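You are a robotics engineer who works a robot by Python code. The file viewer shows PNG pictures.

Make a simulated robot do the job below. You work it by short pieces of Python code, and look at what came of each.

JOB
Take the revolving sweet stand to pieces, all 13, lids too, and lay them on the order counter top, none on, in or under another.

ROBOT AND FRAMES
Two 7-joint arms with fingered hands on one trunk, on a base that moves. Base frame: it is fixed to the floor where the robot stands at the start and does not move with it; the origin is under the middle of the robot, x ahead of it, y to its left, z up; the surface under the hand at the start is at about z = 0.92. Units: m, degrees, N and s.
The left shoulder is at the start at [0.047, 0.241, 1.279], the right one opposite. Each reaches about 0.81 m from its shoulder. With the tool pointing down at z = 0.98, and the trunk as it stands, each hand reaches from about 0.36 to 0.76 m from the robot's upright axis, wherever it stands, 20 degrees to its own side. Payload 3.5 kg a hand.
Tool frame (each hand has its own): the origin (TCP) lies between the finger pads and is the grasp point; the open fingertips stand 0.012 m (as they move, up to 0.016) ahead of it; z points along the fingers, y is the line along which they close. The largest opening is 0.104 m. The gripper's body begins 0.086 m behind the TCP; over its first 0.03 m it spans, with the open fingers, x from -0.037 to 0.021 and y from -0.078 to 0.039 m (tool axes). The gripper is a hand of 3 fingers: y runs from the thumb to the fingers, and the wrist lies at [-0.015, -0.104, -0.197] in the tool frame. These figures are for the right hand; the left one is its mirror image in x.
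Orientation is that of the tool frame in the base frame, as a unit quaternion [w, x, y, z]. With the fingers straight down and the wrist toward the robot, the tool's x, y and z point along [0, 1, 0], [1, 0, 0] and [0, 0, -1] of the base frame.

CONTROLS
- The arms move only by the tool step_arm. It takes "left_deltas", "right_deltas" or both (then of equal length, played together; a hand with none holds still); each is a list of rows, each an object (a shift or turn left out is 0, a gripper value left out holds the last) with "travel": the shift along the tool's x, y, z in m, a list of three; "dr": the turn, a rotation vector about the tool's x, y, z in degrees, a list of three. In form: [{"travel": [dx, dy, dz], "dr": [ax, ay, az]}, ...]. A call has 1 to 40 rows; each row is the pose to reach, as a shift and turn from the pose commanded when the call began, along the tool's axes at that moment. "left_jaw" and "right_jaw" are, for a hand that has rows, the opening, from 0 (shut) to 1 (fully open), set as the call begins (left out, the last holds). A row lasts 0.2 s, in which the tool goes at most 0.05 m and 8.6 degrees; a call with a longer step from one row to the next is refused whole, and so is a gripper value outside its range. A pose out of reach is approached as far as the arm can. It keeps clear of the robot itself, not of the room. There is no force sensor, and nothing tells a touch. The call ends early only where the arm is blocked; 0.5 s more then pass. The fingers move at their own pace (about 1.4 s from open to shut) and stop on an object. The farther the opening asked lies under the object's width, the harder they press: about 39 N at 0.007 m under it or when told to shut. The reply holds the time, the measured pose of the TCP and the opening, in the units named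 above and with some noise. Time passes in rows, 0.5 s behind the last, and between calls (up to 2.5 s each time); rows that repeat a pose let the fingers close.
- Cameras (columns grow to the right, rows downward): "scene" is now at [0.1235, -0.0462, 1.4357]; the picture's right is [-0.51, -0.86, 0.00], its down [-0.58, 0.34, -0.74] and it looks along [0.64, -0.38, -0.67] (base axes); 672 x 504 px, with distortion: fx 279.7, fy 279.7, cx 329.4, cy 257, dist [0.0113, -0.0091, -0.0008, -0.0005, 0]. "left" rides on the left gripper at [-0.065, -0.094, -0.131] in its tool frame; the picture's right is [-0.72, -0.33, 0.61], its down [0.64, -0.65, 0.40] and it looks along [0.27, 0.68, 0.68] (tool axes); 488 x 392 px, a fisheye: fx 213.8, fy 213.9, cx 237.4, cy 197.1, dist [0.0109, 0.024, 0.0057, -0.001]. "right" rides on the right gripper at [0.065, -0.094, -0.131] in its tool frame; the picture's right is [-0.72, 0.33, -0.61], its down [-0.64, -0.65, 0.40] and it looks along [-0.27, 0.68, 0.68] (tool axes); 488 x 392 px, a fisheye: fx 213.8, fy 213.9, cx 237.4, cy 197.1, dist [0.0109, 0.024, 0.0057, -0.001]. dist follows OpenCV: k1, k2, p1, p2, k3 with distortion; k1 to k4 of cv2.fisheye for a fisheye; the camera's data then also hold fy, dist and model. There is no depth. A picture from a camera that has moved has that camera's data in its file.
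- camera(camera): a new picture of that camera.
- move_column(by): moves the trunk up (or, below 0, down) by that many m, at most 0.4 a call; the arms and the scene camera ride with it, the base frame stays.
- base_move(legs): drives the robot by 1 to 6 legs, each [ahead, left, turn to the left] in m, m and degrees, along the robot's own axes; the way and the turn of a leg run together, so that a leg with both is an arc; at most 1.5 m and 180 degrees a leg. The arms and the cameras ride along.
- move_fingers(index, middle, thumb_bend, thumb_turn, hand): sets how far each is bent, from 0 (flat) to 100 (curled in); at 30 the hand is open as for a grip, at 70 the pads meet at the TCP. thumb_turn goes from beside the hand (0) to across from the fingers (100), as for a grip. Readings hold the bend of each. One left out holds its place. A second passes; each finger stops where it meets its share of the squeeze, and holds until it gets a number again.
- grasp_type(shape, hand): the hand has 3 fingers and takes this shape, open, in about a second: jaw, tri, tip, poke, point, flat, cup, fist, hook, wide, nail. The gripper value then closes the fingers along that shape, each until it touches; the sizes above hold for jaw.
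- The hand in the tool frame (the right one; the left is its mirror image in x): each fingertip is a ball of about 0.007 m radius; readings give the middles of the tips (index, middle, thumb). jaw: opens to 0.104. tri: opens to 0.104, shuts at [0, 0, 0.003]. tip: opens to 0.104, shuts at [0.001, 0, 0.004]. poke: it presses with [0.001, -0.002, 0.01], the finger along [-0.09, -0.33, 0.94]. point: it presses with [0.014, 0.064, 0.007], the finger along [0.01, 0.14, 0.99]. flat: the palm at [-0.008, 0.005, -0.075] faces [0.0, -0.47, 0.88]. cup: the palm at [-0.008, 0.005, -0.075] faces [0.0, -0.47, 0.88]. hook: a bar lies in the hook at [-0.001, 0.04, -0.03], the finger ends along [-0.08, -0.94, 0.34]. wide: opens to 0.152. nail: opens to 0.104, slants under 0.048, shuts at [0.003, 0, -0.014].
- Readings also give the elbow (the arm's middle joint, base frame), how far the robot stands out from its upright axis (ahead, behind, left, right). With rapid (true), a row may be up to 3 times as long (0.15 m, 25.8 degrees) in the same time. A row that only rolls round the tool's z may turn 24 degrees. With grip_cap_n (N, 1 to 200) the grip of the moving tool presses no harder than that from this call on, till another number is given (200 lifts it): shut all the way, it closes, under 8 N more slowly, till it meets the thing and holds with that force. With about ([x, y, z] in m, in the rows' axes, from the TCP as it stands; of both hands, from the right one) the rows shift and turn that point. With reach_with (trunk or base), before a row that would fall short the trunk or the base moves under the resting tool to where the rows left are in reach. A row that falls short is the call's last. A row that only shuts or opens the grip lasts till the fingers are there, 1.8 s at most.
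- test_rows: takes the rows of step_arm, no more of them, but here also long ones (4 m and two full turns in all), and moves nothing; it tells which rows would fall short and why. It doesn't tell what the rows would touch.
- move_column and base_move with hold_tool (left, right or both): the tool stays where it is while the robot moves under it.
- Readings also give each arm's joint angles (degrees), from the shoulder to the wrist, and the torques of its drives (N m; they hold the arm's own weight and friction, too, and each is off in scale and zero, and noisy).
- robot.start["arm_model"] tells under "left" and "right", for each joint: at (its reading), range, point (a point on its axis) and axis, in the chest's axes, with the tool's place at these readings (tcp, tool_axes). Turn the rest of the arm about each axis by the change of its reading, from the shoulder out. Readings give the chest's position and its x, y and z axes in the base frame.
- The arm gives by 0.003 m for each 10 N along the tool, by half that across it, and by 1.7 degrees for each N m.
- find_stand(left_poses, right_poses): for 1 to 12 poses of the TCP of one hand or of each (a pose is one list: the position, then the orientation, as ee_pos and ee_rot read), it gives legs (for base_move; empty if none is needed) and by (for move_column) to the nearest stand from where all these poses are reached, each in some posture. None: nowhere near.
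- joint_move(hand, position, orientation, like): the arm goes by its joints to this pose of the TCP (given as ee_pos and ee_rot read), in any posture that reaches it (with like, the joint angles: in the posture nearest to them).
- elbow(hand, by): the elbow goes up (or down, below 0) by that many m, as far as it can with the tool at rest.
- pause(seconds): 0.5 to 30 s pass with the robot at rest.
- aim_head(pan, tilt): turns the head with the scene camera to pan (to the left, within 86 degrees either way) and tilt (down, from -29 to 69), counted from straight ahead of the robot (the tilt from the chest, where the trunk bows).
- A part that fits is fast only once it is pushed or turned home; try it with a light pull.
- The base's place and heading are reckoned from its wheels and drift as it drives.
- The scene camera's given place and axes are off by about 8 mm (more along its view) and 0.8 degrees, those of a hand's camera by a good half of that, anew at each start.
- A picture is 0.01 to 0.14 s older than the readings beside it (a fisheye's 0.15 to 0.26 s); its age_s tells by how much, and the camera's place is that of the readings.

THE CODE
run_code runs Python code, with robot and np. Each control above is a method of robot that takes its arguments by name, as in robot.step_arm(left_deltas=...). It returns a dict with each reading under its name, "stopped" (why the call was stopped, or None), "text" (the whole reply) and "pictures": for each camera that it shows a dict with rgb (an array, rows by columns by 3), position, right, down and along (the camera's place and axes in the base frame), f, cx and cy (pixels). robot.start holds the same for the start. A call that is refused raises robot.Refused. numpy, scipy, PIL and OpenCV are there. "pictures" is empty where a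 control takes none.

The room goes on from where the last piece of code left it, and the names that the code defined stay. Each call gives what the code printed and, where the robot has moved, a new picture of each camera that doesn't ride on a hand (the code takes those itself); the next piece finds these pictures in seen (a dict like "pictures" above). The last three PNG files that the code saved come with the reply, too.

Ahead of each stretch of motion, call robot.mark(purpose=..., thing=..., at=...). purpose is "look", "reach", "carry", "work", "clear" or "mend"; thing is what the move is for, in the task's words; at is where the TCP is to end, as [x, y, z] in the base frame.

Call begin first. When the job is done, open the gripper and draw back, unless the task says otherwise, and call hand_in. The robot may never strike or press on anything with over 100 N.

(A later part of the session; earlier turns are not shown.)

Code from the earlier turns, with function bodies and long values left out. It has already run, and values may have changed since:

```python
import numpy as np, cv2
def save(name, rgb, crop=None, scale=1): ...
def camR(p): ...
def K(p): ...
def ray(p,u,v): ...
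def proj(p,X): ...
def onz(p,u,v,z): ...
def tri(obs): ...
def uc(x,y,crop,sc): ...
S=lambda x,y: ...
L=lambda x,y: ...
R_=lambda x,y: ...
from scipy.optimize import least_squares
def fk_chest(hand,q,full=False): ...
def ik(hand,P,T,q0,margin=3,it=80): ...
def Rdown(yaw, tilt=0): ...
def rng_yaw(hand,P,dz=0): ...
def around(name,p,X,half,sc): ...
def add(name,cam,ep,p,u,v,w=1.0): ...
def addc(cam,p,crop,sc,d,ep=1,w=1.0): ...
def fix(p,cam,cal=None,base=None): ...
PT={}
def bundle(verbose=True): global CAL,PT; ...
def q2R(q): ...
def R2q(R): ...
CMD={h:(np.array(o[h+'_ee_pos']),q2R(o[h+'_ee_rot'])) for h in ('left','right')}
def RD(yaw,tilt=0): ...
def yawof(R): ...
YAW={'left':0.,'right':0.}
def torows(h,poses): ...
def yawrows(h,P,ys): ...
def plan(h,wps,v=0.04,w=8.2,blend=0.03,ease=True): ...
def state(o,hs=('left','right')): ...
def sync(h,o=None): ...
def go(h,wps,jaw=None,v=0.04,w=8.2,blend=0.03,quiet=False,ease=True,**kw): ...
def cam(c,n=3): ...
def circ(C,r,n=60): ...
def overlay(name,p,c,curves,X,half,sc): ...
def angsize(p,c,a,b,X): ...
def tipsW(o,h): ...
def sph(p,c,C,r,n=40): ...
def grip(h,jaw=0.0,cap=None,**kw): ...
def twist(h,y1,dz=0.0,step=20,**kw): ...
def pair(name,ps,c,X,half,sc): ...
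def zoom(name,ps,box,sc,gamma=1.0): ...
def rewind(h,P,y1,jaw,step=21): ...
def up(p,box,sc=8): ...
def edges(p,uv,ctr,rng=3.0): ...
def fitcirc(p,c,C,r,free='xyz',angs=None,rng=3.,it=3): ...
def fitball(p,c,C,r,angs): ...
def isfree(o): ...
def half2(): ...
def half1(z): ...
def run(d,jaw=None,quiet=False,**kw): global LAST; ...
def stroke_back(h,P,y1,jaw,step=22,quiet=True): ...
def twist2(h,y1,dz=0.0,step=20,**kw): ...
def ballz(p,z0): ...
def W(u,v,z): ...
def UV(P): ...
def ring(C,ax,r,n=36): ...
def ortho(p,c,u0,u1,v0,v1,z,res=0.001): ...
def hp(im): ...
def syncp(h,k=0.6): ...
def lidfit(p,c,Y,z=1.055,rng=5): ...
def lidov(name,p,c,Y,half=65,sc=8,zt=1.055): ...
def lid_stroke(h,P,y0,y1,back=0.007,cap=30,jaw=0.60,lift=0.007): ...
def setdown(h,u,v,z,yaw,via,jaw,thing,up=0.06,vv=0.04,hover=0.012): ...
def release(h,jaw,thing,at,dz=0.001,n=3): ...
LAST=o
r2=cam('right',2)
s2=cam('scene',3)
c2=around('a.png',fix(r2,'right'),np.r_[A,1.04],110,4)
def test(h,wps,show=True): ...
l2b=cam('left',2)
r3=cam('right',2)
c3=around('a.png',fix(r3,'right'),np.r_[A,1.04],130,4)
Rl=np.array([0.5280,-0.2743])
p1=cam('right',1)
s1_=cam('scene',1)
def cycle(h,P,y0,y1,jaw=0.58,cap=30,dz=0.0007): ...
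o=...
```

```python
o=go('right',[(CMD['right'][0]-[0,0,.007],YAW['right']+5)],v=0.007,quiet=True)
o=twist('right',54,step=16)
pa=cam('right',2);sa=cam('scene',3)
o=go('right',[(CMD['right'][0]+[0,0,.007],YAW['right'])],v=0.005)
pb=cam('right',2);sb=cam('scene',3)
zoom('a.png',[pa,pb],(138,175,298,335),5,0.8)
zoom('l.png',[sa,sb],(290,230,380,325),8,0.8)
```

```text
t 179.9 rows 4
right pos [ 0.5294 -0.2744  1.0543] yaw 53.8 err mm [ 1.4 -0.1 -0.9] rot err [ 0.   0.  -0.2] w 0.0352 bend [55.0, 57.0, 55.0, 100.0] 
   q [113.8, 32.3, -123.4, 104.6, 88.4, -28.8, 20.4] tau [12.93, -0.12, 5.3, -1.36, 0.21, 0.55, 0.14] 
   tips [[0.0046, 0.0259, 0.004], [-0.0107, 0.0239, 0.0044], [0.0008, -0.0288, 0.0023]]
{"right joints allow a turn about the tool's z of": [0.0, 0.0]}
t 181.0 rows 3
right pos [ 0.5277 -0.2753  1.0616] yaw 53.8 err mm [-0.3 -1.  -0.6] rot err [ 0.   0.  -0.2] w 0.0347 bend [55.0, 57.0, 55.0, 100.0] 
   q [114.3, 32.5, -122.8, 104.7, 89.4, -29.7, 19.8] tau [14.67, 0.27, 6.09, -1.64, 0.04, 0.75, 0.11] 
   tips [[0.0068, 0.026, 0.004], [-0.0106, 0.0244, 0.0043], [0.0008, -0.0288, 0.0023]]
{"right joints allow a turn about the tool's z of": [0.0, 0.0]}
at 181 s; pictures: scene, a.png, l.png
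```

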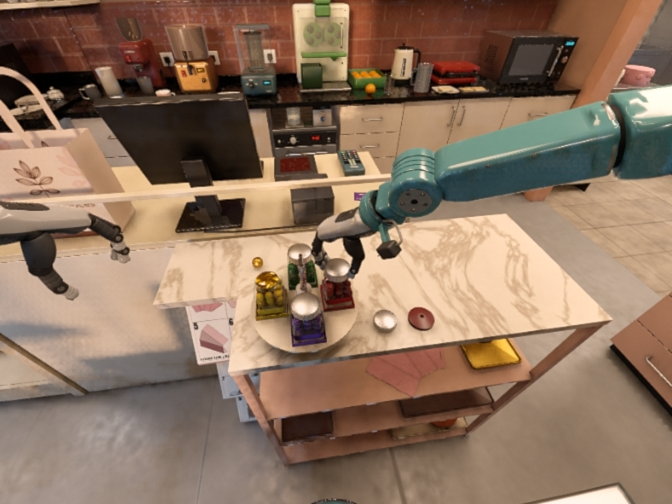

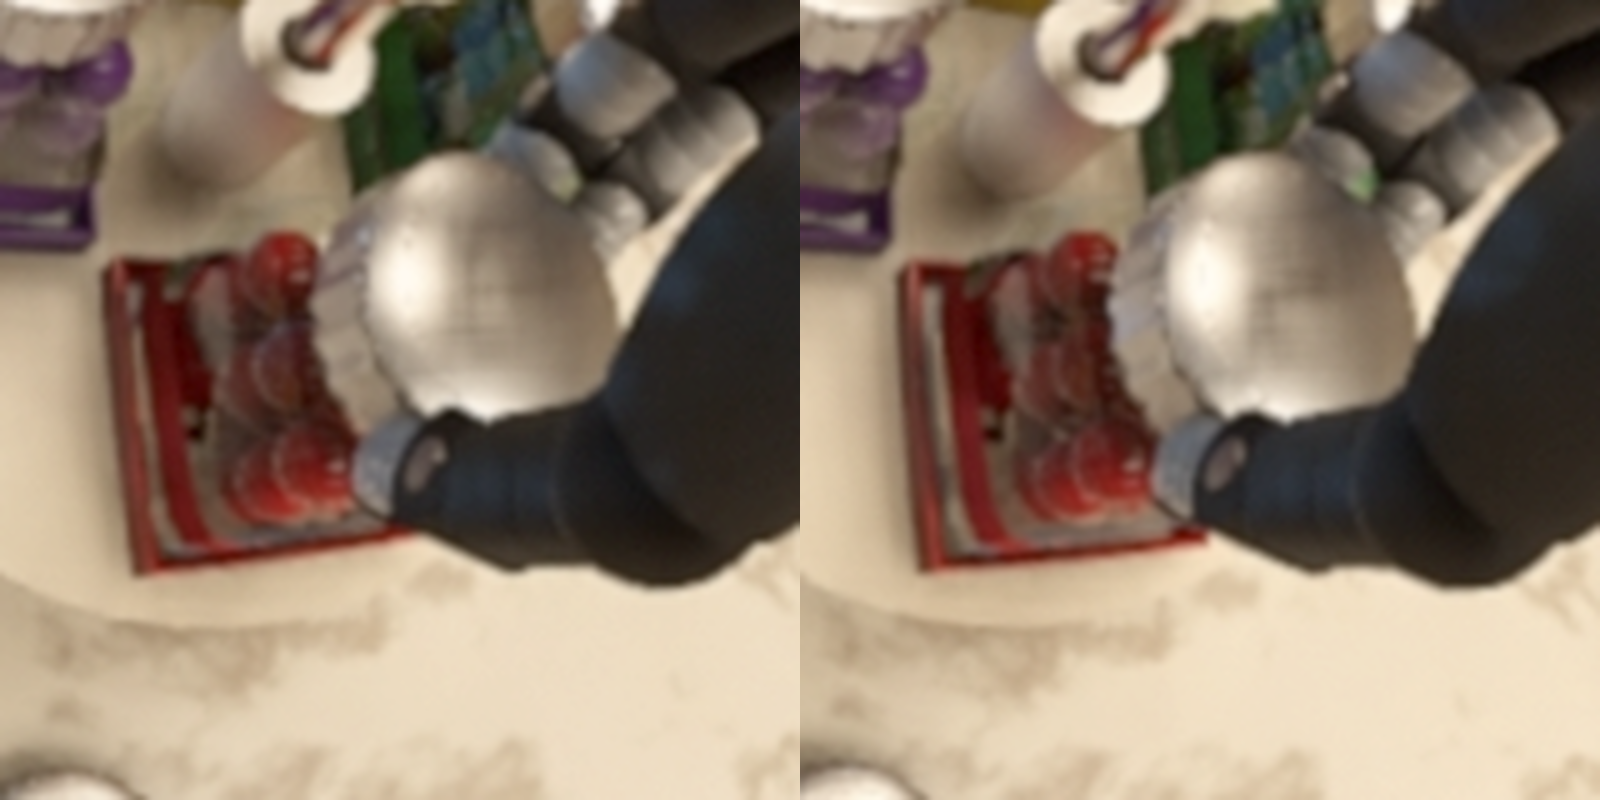

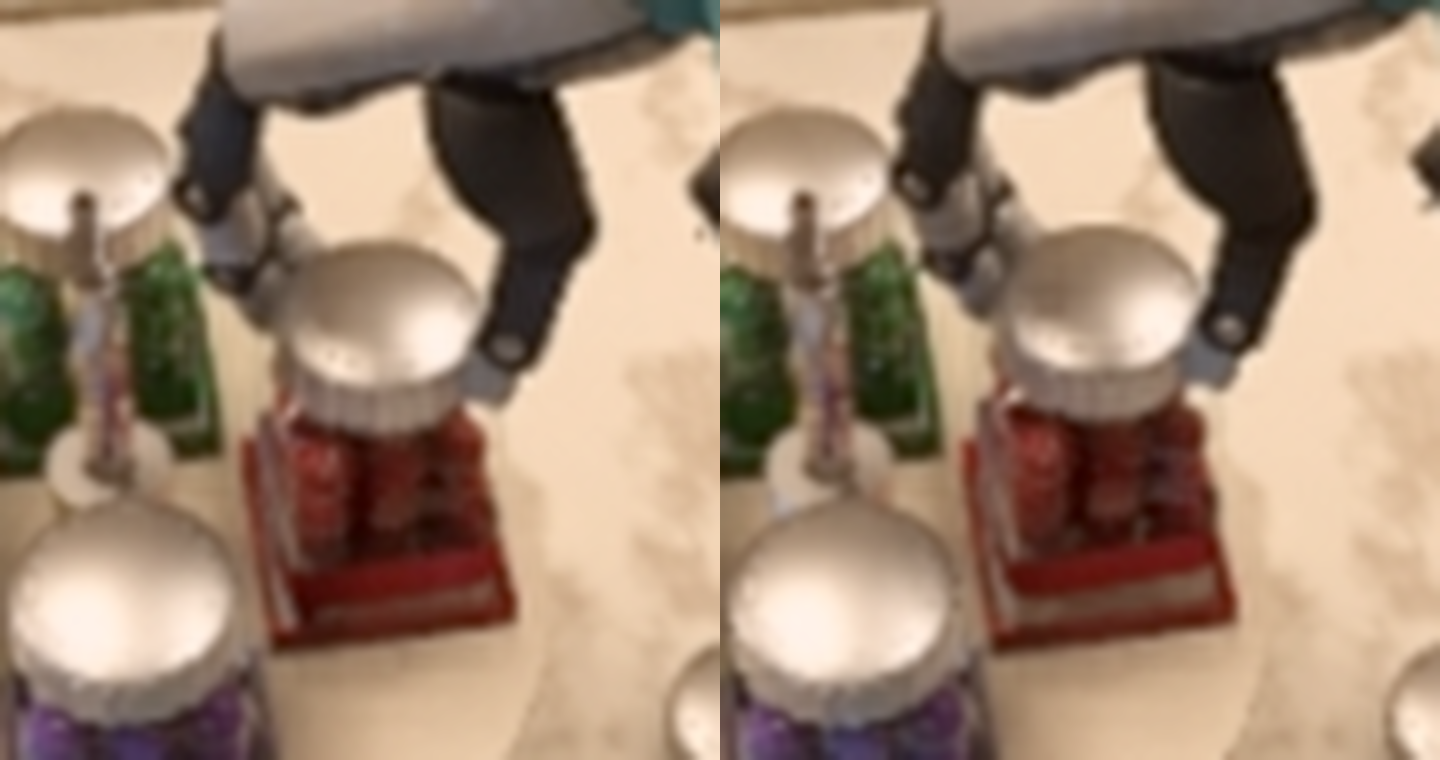

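```python
o=go('right',[(CMD['right'][0]-[0,0,.007],YAW['right'])],v=0.007,quiet=True)
o=cycle('right',np.r_[Rl,1.0555],-85,20)
pa=cam('right',2);sa=cam('scene',3)
o=go('right',[(CMD['right'][0]+[0,0,.007],YAW['right'])],v=0.005)
pb=cam('right',2);sb=cam('scene',3)
zoom('a.png',[pa,pb],(138,175,298,335),5,0.8)
zoom('l.png',[sa,sb],(290,230,380,325),8,0.8)
```

```text
t 188.6 rows 8
right pos [ 0.5285 -0.2742  1.056 ] yaw 20.0 err mm [ 0.5  0.1 -0.2] rot err [ 0.2 -0.2  0. ] w 0.0354 bend [56.0, 55.0, 55.0, 100.0] 
   q [112.9, 29.1, -118.8, 113.1, 58.0, -51.9, 79.5] tau [12.56, 0.5, 5.21, -1.69, -0.49, -0.08, 0.1] 
   tips [[0.0069, 0.0269, 0.0036], [-0.0121, 0.0261, 0.0047], [-0.0004, -0.0294, 0.0026]]
{"right joints allow a turn about the tool's z of": [140.0, -30.0]}
t 189.7 rows 3
right pos [ 0.5296 -0.2757  1.0625] yaw 20.0 err mm [ 1.6 -1.4 -0.7] rot err [-0.1 -0.1  0. ] w 0.0366 bend [56.0, 55.0, 55.0, 100.0] 
   q [113.8, 29.4, -118.4, 113.2, 59.4, -52.3, 78.5] tau [13.0, -0.65, 5.23, -1.59, -0.33, 0.2, 0.12] 
   tips [[0.0069, 0.0269, 0.0036], [-0.0121, 0.0261, 0.0047], [0.0, -0.0296, 0.0021]]
{"right joints allow a turn about the tool's z of": [140.0, -30.0]}
at 190 s; pictures: scene, a.png, l.png
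```

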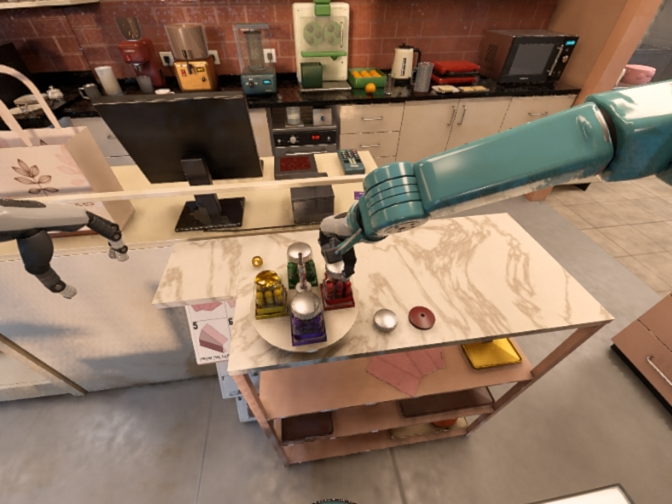

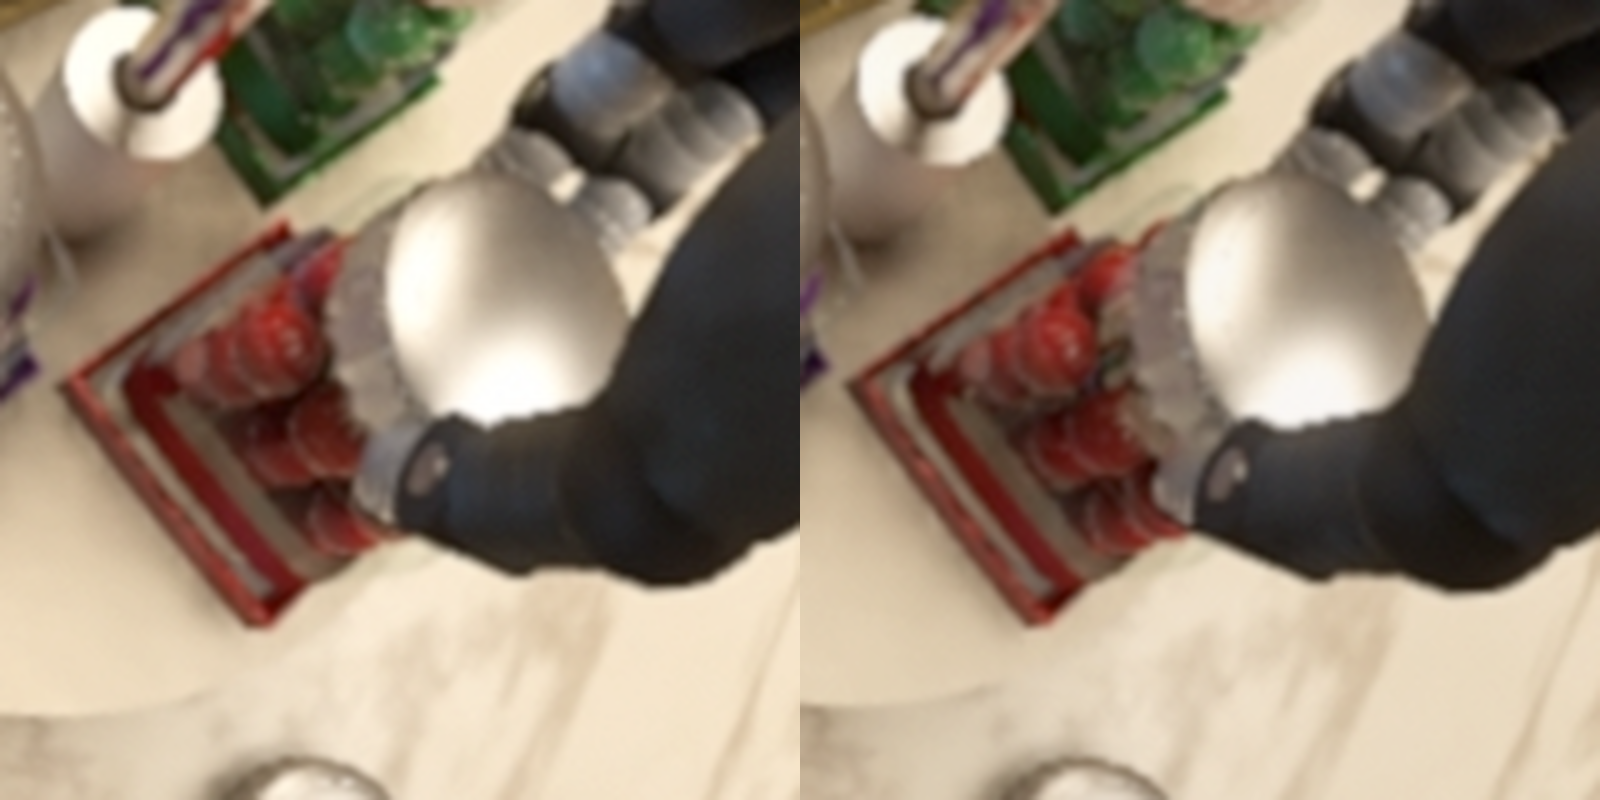

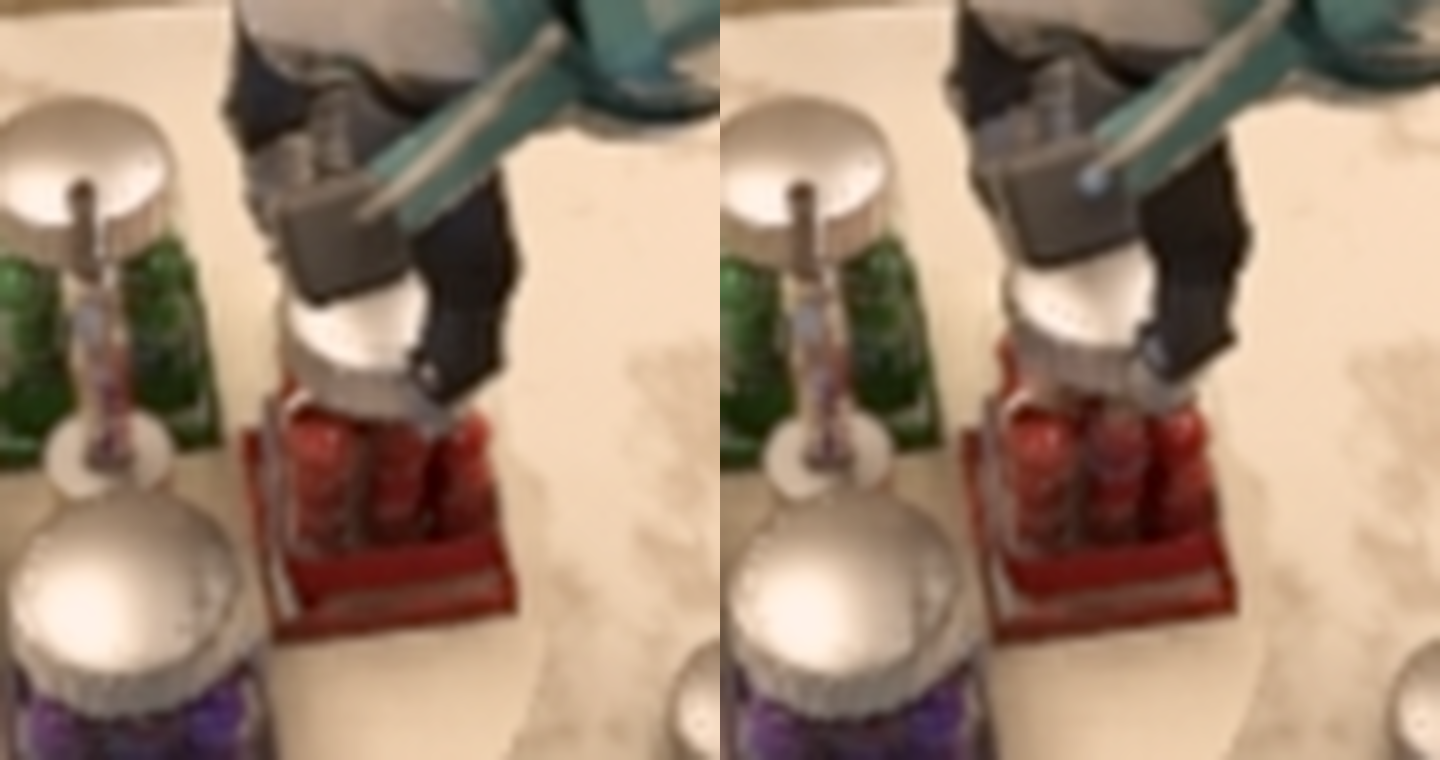

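```python
def lay(h,thing,u,v,z,yaw,lift_to,jaw=0.60,via=None,vv=0.04):
    robot.mark(purpose='carry',thing=thing,at=[float(x) for x in W(u,v,z)])
    P=CMD[h][0];y0=YAW[h]
    wps=[(np.r_[P[:2],lift_to],y0+np.clip(yaw-y0,-8,8))]+(via or [])+[(W(u,v,max(z+0.075,min(lift_to,z+0.12))),yaw)]
    ok=test(h,wps+[(W(u,v,z),yaw)],show=False)
    if not ok: test(h,wps+[(W(u,v,z),yaw)]);return None
    return setdown(h,u,v,z,yaw,wps,jaw,thing,vv=vv)
o=lay('right','lid of the red jar',0.487,0.06,0.933,0,1.10,via=[(W(0.36,0.08,1.09),8)])
pa=cam('right',1)
release('right',0.60,'lid of the red jar',W(0.487,0.06,1.0))
robot.mark(purpose='reach',thing='red jar',at=[float(Rl[0]),float(Rl[1]),1.02])
o=go('right',[(W(0.487,0.06,1.0),0),(W(0.36,0.085,1.09),0),(np.r_[Rl,1.10],0),(np.r_[Rl,1.075],0)],v=0.045,jaw=0.70)
pb=cam('right',2);sb=cam('scene',3)
zoom('a.png',[pa,pb],(118,165,298,345),4,0.8)
save('l.png',sb['rgb'],(240,220,500,360),5)
```

```text
t 193.5 rows 3
right pos [ 0.4261 -0.5197  0.9345] yaw 0.2 err mm [-1.8  0.   1.5] rot err [0.1 0.1 0.2] w 0.0362 bend [56.0, 55.0, 55.0, 100.0] 
   q [97.4, 71.1, -126.1, 119.1, 30.9, -44.5, 78.5] tau [8.18, -0.56, 4.96, 0.62, -0.35, 0.19, 0.16] 
   tips [[0.0059, 0.025, 0.0036], [-0.0121, 0.0261, 0.0047], [-0.0011, -0.0295, 0.0032]]
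{"right joints allow a turn about the tool's z of": [130.0, -30.0]}
t 197.8 rows 10
right pos [ 0.5263 -0.2735  1.0752] yaw -0.0 err mm [-1.7  0.8  0.2] rot err [ 0.   0.2 -0. ] w 0.0733 bend [42.0, 42.0, 42.0, 99.0] 
   q [107.6, 26.3, -107.7, 113.1, 58.4, -74.3, 94.5] tau [12.39, 0.28, 5.04, -0.93, -0.59, 0.11, 0.21] 
   tips [[0.0058, 0.0433, 0.0035], [-0.0108, 0.0444, 0.0039], [0.0001, -0.0447, 0.0028]]
{"right joints allow a turn about the tool's z of": [120.0, -210.0]}
at 198 s; pictures: scene, a.png, l.png
```

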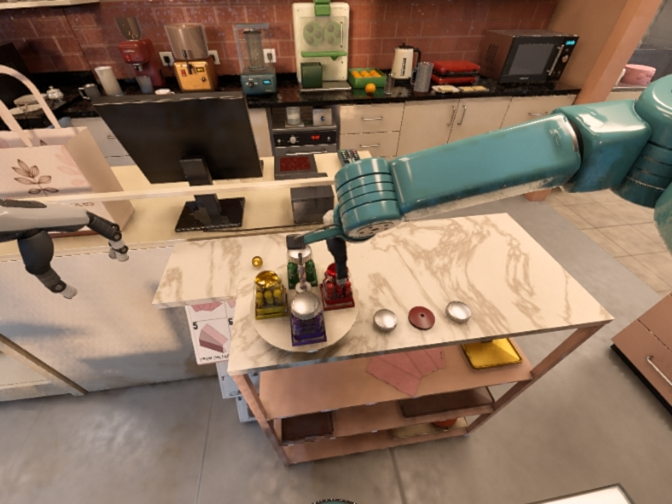

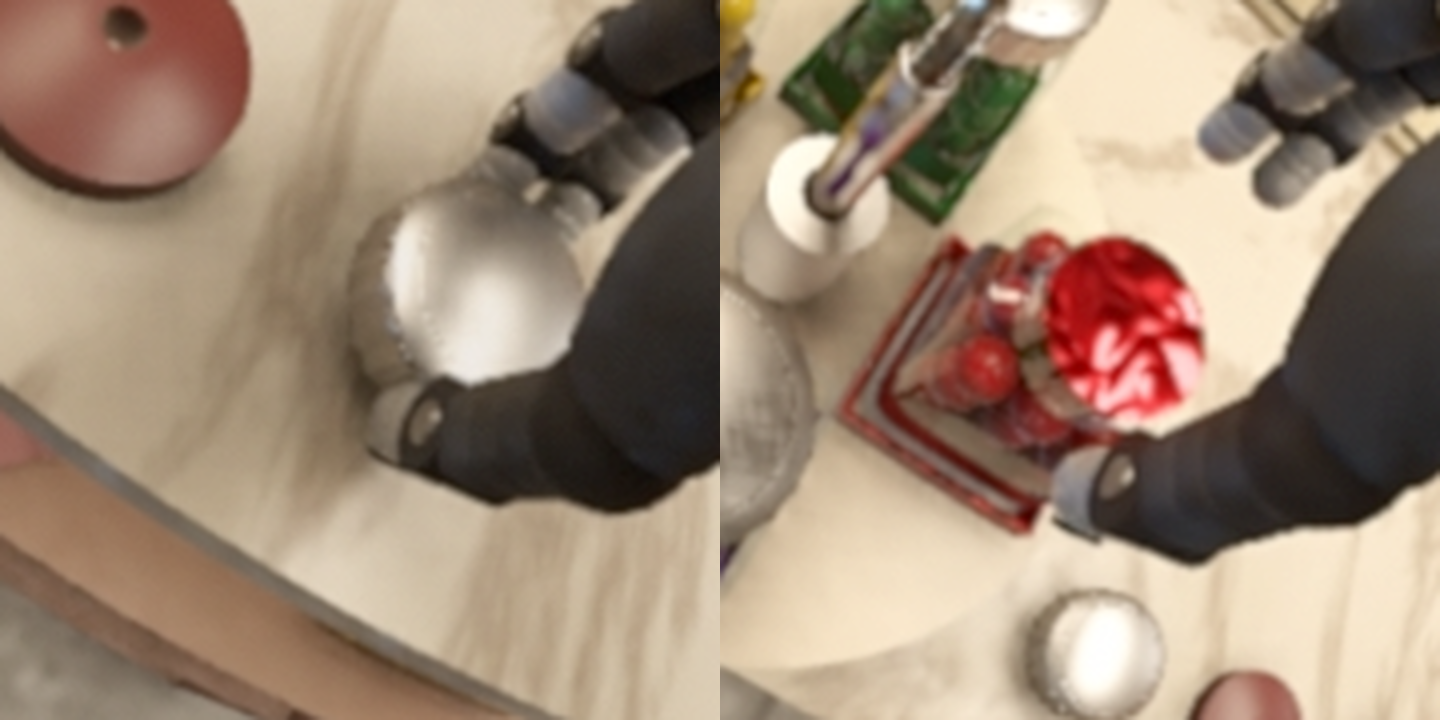

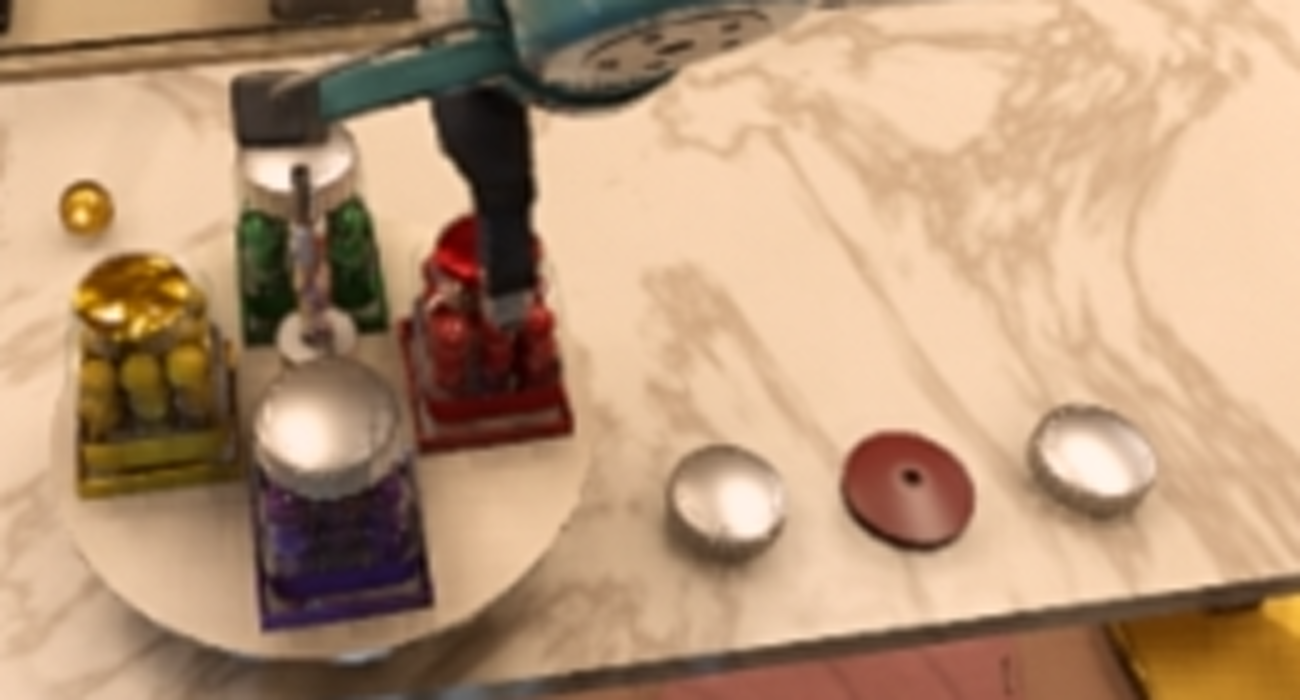

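```python
A=np.array([0.5410,-0.2083])
# tray rim points picked in three views
def rimfit(items):
    def res(x):
        out=[]
        for p,c,ptsx in items:
            q=fix(p,c)
            for u,v in ptsx: out.append((np.linalg.norm(onz(q,u,v,x[0])[:2]-A)-x[1])*1000)
        return out
    s=least_squares(res,[0.968,0.11]);print(s.x,np.round(s.fun,1))
rimfit([(r2,'right',[uc(*a,c2,4) for a in [(480,178),(600,262),(676,500),(640,628),(300,745),(180,670),(100,385)]]),
        (l2b,'left',[uc(*a,(169,54),4) for a in [(698,420),(680,540),(600,645),(480,698),(640,320)]]),
        (s2,'scene',[uc(*a,(228,210),7) for a in [(160,700),(250,905),(530,992),(830,850),(910,690)]]),
        (r3,'right',[uc(*a,c3,4) for a in [(10,372),(100,240),(230,165),(660,600)]])])
x,e,n=fitcirc(pb,'right',np.r_[Rl,1.053],0.0215,'xyr',None,rng=4);print(x,e,n)
overlay('a.png',pb,'right',[circ(x[:3],x[3]),circ(np.r_[x[:2],1.041],x[3])],np.r_[Rl,1.04],55,9)
for u in (0.26,0.34,0.42,0.50): test('right',[(W(u,0.28,1.08),0),(W(u,0.28,1.0),0)])
```

```text
[0.97260495 0.11184981] [ 2.1  1.7 -1.4  1.1  1.1  1.2  1.1 -1.9 -0.7  1.4  0.9 -0.7 -1.5  1.2
  1.  -2.1 -2.  -0.7 -0.5 -0.4 -1.1]
[ 0.52777914 -0.27417022  1.053       0.01996127] 0.2778488965740639 80
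a.png crop (157, 193) scale 9
4 every row is in reach 
4 every row is in reach 
5 every row is in reach 
6 every row is in reach
at 198 s; pictures: scene, a.png
```

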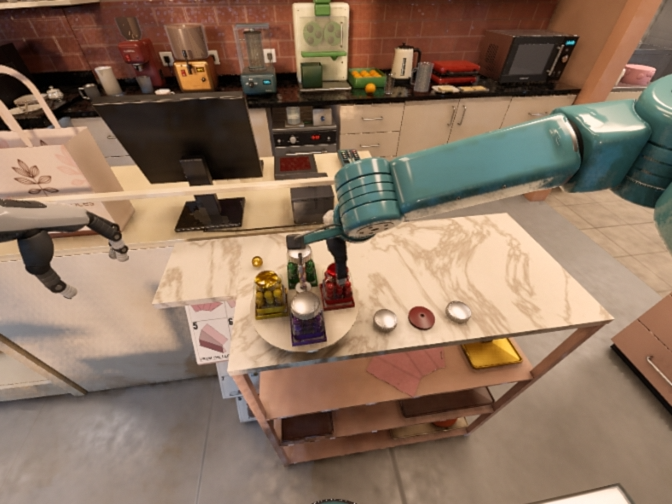

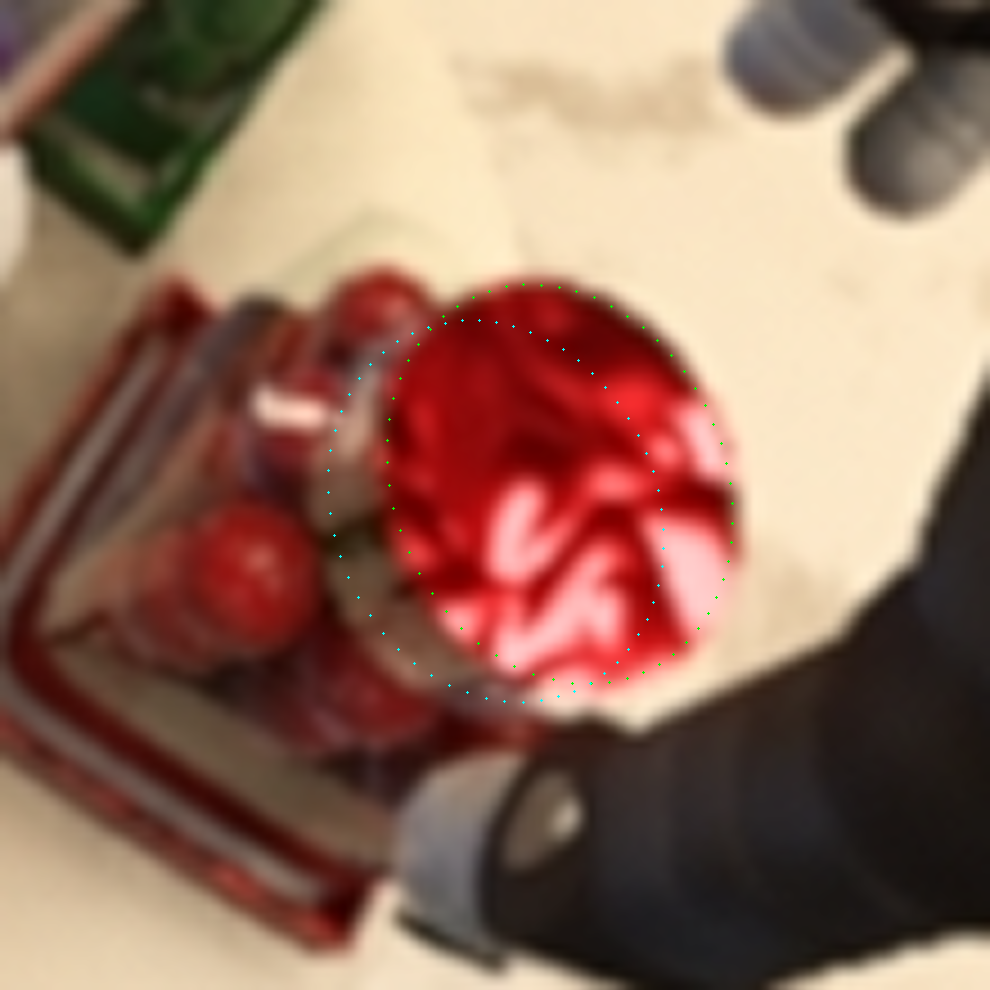

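```python
syncp('right',0.4)
o=go('right',[(np.r_[0.528,-0.2742,1.0505],0)],v=0.015,jaw=0.56)
o=grip('right',0,25)
robot.mark(purpose='carry',thing='red jar',at=[float(x) for x in W(0.50,0.28,1.0)])
o=go('right',[(CMD['right'][0]+[0,0,.03],0)],v=0.015)
pa=cam('right',2);sa=cam('scene',2)
zoom('a.png',[pa],(118,165,298,345),4,0.8)
zoom('l.png',[sa],(290,220,380,325),8,0.8)
```

```text
t 198.9 rows 3
right pos [ 0.5272 -0.2743  1.0506] yaw -0.0 err mm [-0.8 -0.1  0.1] rot err [ 0.1  0.1 -0. ] w 0.0566 bend [48.0, 48.0, 49.0, 100.0] 
   q [104.9, 25.7, -110.1, 112.3, 54.6, -72.5, 96.5] tau [13.84, 0.78, 5.25, -0.4, -0.51, 0.03, 0.07] 
   tips [[0.0067, 0.0362, 0.0043], [-0.0113, 0.0357, 0.0042], [-0.0002, -0.0365, 0.0034]]
{"right joints allow a turn about the tool's z of": [130.0, -210.0]}
t 200.2 rows 1
right pos [ 0.5272 -0.2741  1.0505] yaw -0.0 err mm [-0.8  0.1  0. ] rot err [ 0.1  0.1 -0. ] w 0.0361 bend [57.0, 57.0, 56.0, 100.0] 
   q [104.8, 25.7, -110.1, 112.3, 54.6, -72.4, 96.5] tau [13.02, -0.13, 5.22, -0.8, -0.66, -0.18, 0.12] 
   tips [[0.0063, 0.0245, 0.0041], [-0.0111, 0.0247, 0.0046], [-0.0003, -0.0255, 0.0027]]
{"right joints allow a turn about the tool's z of": [130.0, -210.0]}
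t 201.4 rows 4
right pos [ 0.528  -0.2757  1.0821] yaw -0.0 err mm [ 0.  -1.5  1.6] rot err [ 0.1  0.1 -0. ] w 0.0324 bend [56.0, 57.0, 56.0, 100.0] 
   q [107.7, 26.6, -107.4, 112.8, 58.8, -74.1, 93.8] tau [14.19, 0.91, 6.44, -0.97, -0.8, 0.03, 0.17] 
   tips [[0.0053, 0.0248, 0.0045], [-0.0128, 0.0243, 0.0036], [0.0013, -0.0248, 0.0033]]
{"right joints allow a turn about the tool's z of": [120.0, -210.0]}
at 201 s; pictures: scene, a.png, l.png
```

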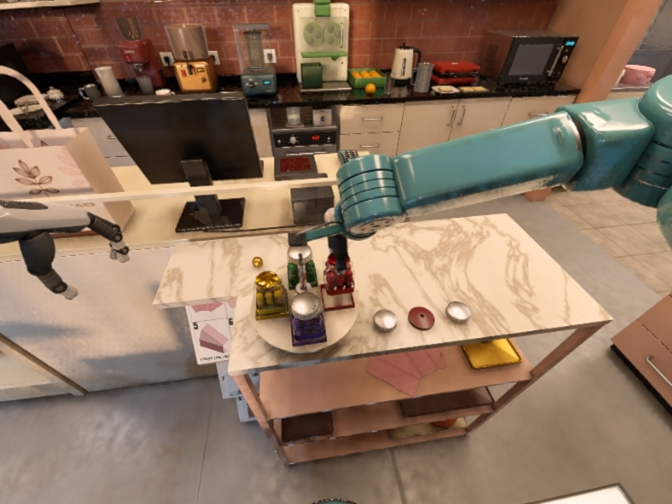

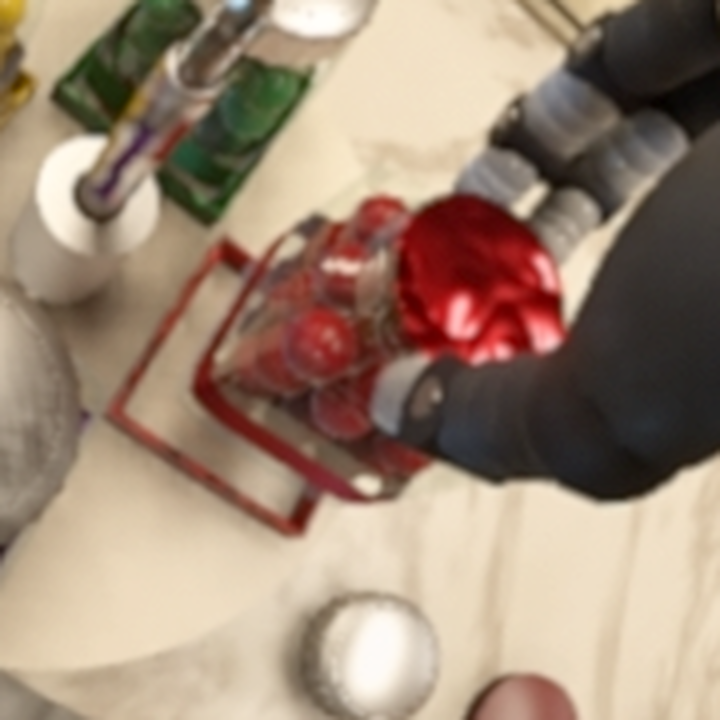

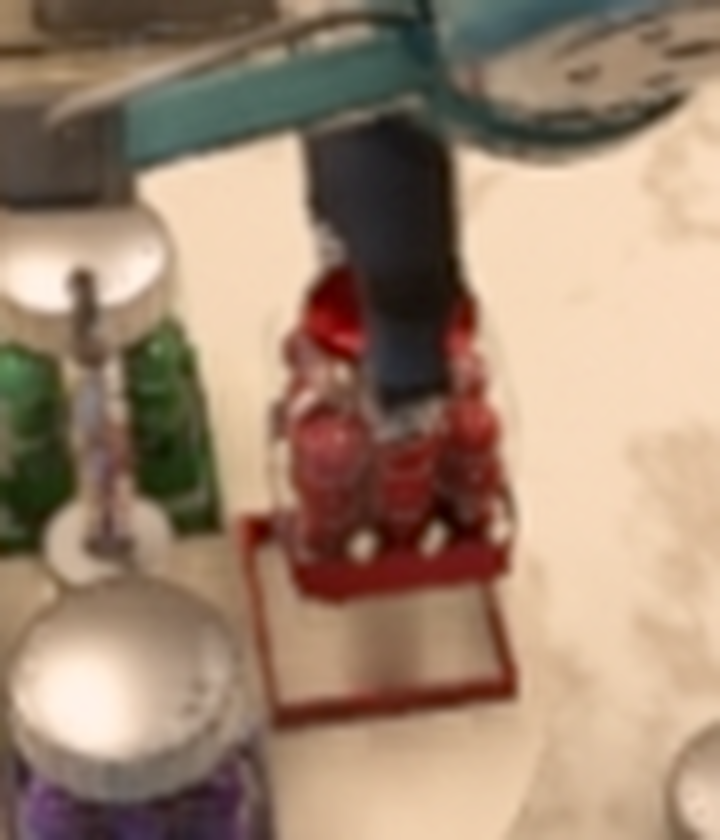

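```python
o=setdown('right',0.495,0.28,0.9995,0,[(W(0.30,0.14,1.085),0),(W(0.495,0.28,1.06),0)],0,'',vv=0.035)
pa=cam('right',2);sa=cam('scene',2)
zoom('a.png',[pa],(98,155,298,355),4,0.8)
around('l.png',fix(sa,'scene'),W(0.495,0.28,0.96),50,8)
G=PT['glid2'][:2];Pu=PT['plid2'][:2]
test('right',[(W(0.4,0.2,1.12),0),(np.r_[G,1.13],-20),(np.r_[G,1.052],-20),(np.r_[G,1.052],-110)])
test('right',[(W(0.4,0.2,1.12),0),(np.r_[G,1.13],0),(np.r_[G,1.052],0),(np.r_[G,1.052],150)])
test('right',[(W(0.4,0.2,1.12),20),(np.r_[Pu,1.13],40),(np.r_[Pu,1.052],40),(np.r_[Pu,1.052],240)])
test('right',[(W(0.4,0.2,1.12),-20),(np.r_[Pu,1.13],-40),(np.r_[Pu,1.052],-40),(np.r_[Pu,1.052],-160)])
```

```text
t 205.2 rows 3
right pos [ 0.6407 -0.5758  0.9997] yaw -0.0 err mm [-0.2 -0.6  0.2] rot err [ 0.1  0.1 -0. ] w 0.0322 bend [57.0, 57.0, 55.0, 100.0] 
   q [92.5, 40.2, -107.4, 60.0, 80.7, -39.3, 29.0] tau [17.01, 0.77, 4.89, -0.88, -0.18, 0.77, 0.18] 
   tips [[0.0062, 0.024, 0.0041], [-0.0112, 0.0234, 0.0042], [-0.0002, -0.0258, 0.0022]]
{"right joints allow a turn about the tool's z of": [70.0, -40.0]}
l.png crop (375, 186) scale 8
13 right hand would fall short: row 11, 12, 13 (row 11: joint 2 at its end (1 is at the shoulder); short by 0.001 m and 3.0 degrees; no clear posture reaches the last pose f reach) @ [0.158 0.172] yaw -82
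17 right hand would fall short: row 15, 16, 17 (row 15: the arm is stretched; short by 0.001 m and 7.0 degrees; no clear posture reaches the last pose from here; it does wit reach) @ [0.158 0.172] yaw 122
21 right hand would fall short: row 17, 18, 19, 20, 21 (row 17: joint 2, 7 at its end (1 is at the shoulder); short by 0.002 m and 62.0 degrees; another posture of the arm r ch) @ [0.1589 0.0374] yaw -178
15 right hand would fall short: row 13, 14, 15 (row 13: joint 2, 7 at its end (1 is at the shoulder); short by 0.001 m and 15.0 degrees; another posture of the arm reaches t ch) @ [0.1589 0.0374] yaw -130
at 205 s; pictures: scene, a.png, l.png
```

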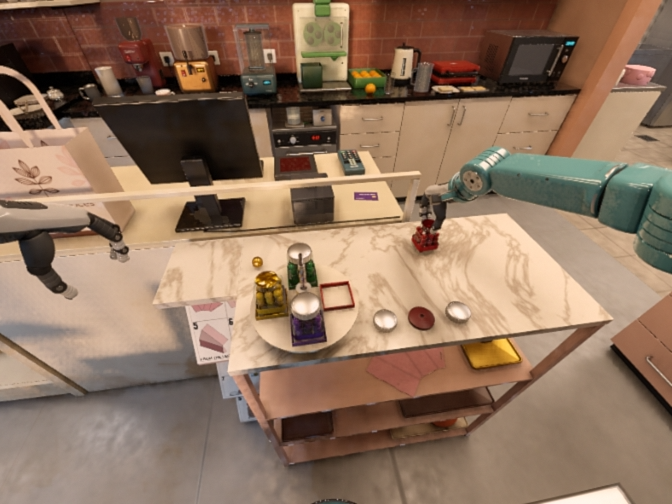

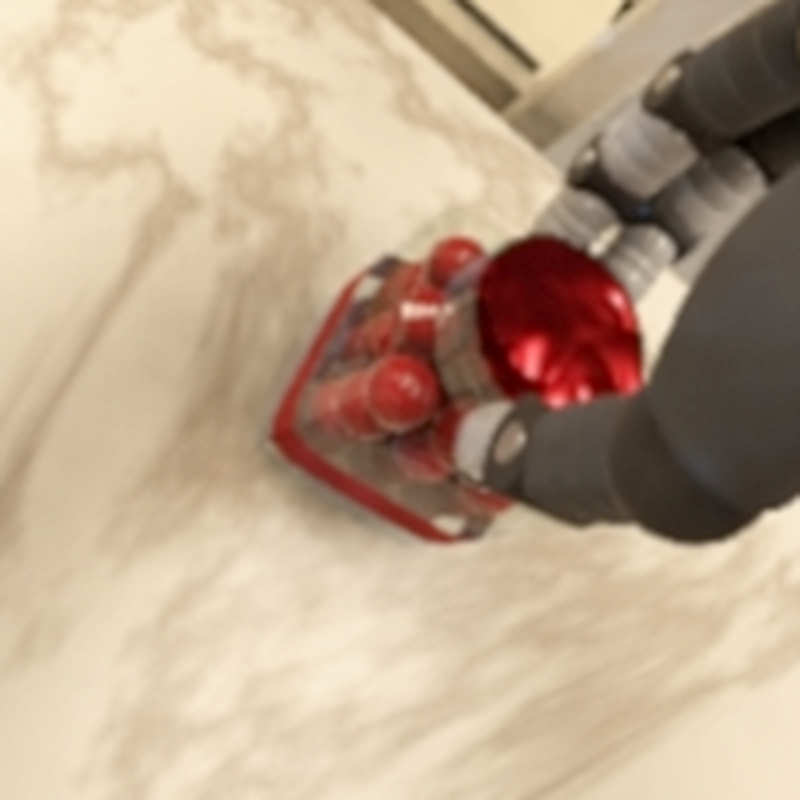

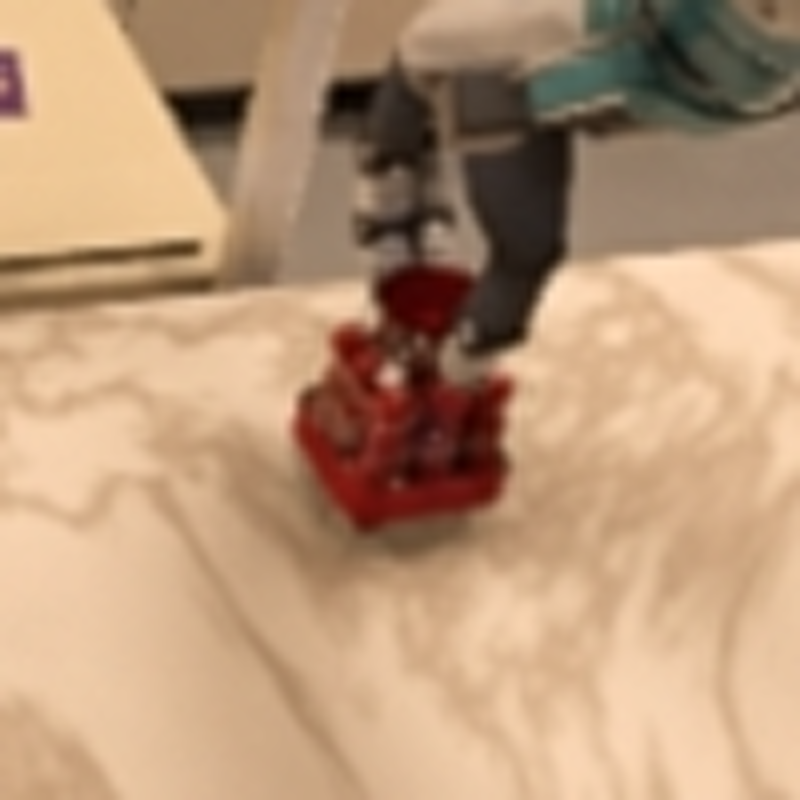

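```python
def touchdown(h,maxd=0.006,step=0.0025):
    e0=LAST[h+'_ee_pos'][2]-CMD[h][0][2];d=0
    while d<maxd:
        z0=LAST[h+'_ee_pos'][2]
        o=go(h,[(CMD[h][0]-[0,0,step],YAW[h])],v=step*1.1,ease=False);d+=step
        if z0-o[h+'_ee_pos'][2]<step*0.5: break
    return o
o=touchdown('right')
```

```text
t 205.7 rows 1
right pos [ 0.6405 -0.5763  0.9992] yaw -0.0 err mm [-0.4 -1.1  2.2] rot err [ 0.1 -0.1 -0. ] w 0.0323 bend [57.0, 57.0, 55.0, 100.0] 
   q [92.3, 40.1, -107.4, 59.8, 80.6, -39.2, 29.0] tau [14.23, -0.5, 4.35, -1.19, 0.07, 0.58, 0.16] 
   tips [[0.0062, 0.024, 0.0041], [-0.0112, 0.0234, 0.0042], [-0.0002, -0.0258, 0.0022]]
{"right joints allow a turn about the tool's z of": [70.0, -40.0]}
at 206 s; pictures: scene
```

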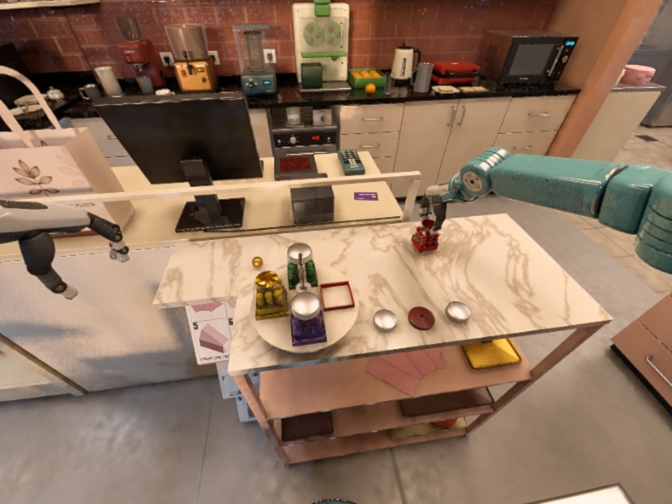

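```python
release('right',0.62,'red jar',W(0.495,0.28,1.06),dz=0.002)
robot.mark(purpose='reach',thing='lid of the green jar',at=[float(G[0]),float(G[1]),1.051])
o=go('right',[(W(0.49,0.275,1.06),-5),(W(0.28,0.21,1.12),-45),(np.r_[G,1.11],-65),(np.r_[G,1.083],-65)],v=0.045)
pa=cam('right',2);sa=cam('scene',2)
x,e,n=lidfit(pa,'right',G,1.0545);print(x,e,n)
lidov('a.png',pa,'right',x,half=100,sc=5,zt=1.0545)
save('l.png',sa['rgb'],(240,210,500,360),5)
```

```text
t 209.5 rows 11
right pos [ 0.6084 -0.2227  1.0805] yaw -65.2 err mm [ 0.   0.1 -2.5] rot err [-0.1 -0.  -0.2] w 0.0649 bend [45.0, 45.0, 45.0, 99.0] 
   q [97.1, -13.9, -99.1, 46.6, 68.1, -105.9, 121.9] tau [15.63, 1.07, 2.75, -0.35, -0.47, -0.15, 0.1] 
   tips [[0.0061, 0.0392, 0.0037], [-0.0107, 0.0384, 0.0034], [0.0001, -0.0399, 0.0028]]
{"right joints allow a turn about the tool's z of": [10.0, -170.0]}
[ 0.60763226 -0.22126338  1.0545      0.0247    ] 0.10488087198689579 32
a.png crop (114, 150) scale 5
at 210 s; pictures: scene, a.png, l.png
```

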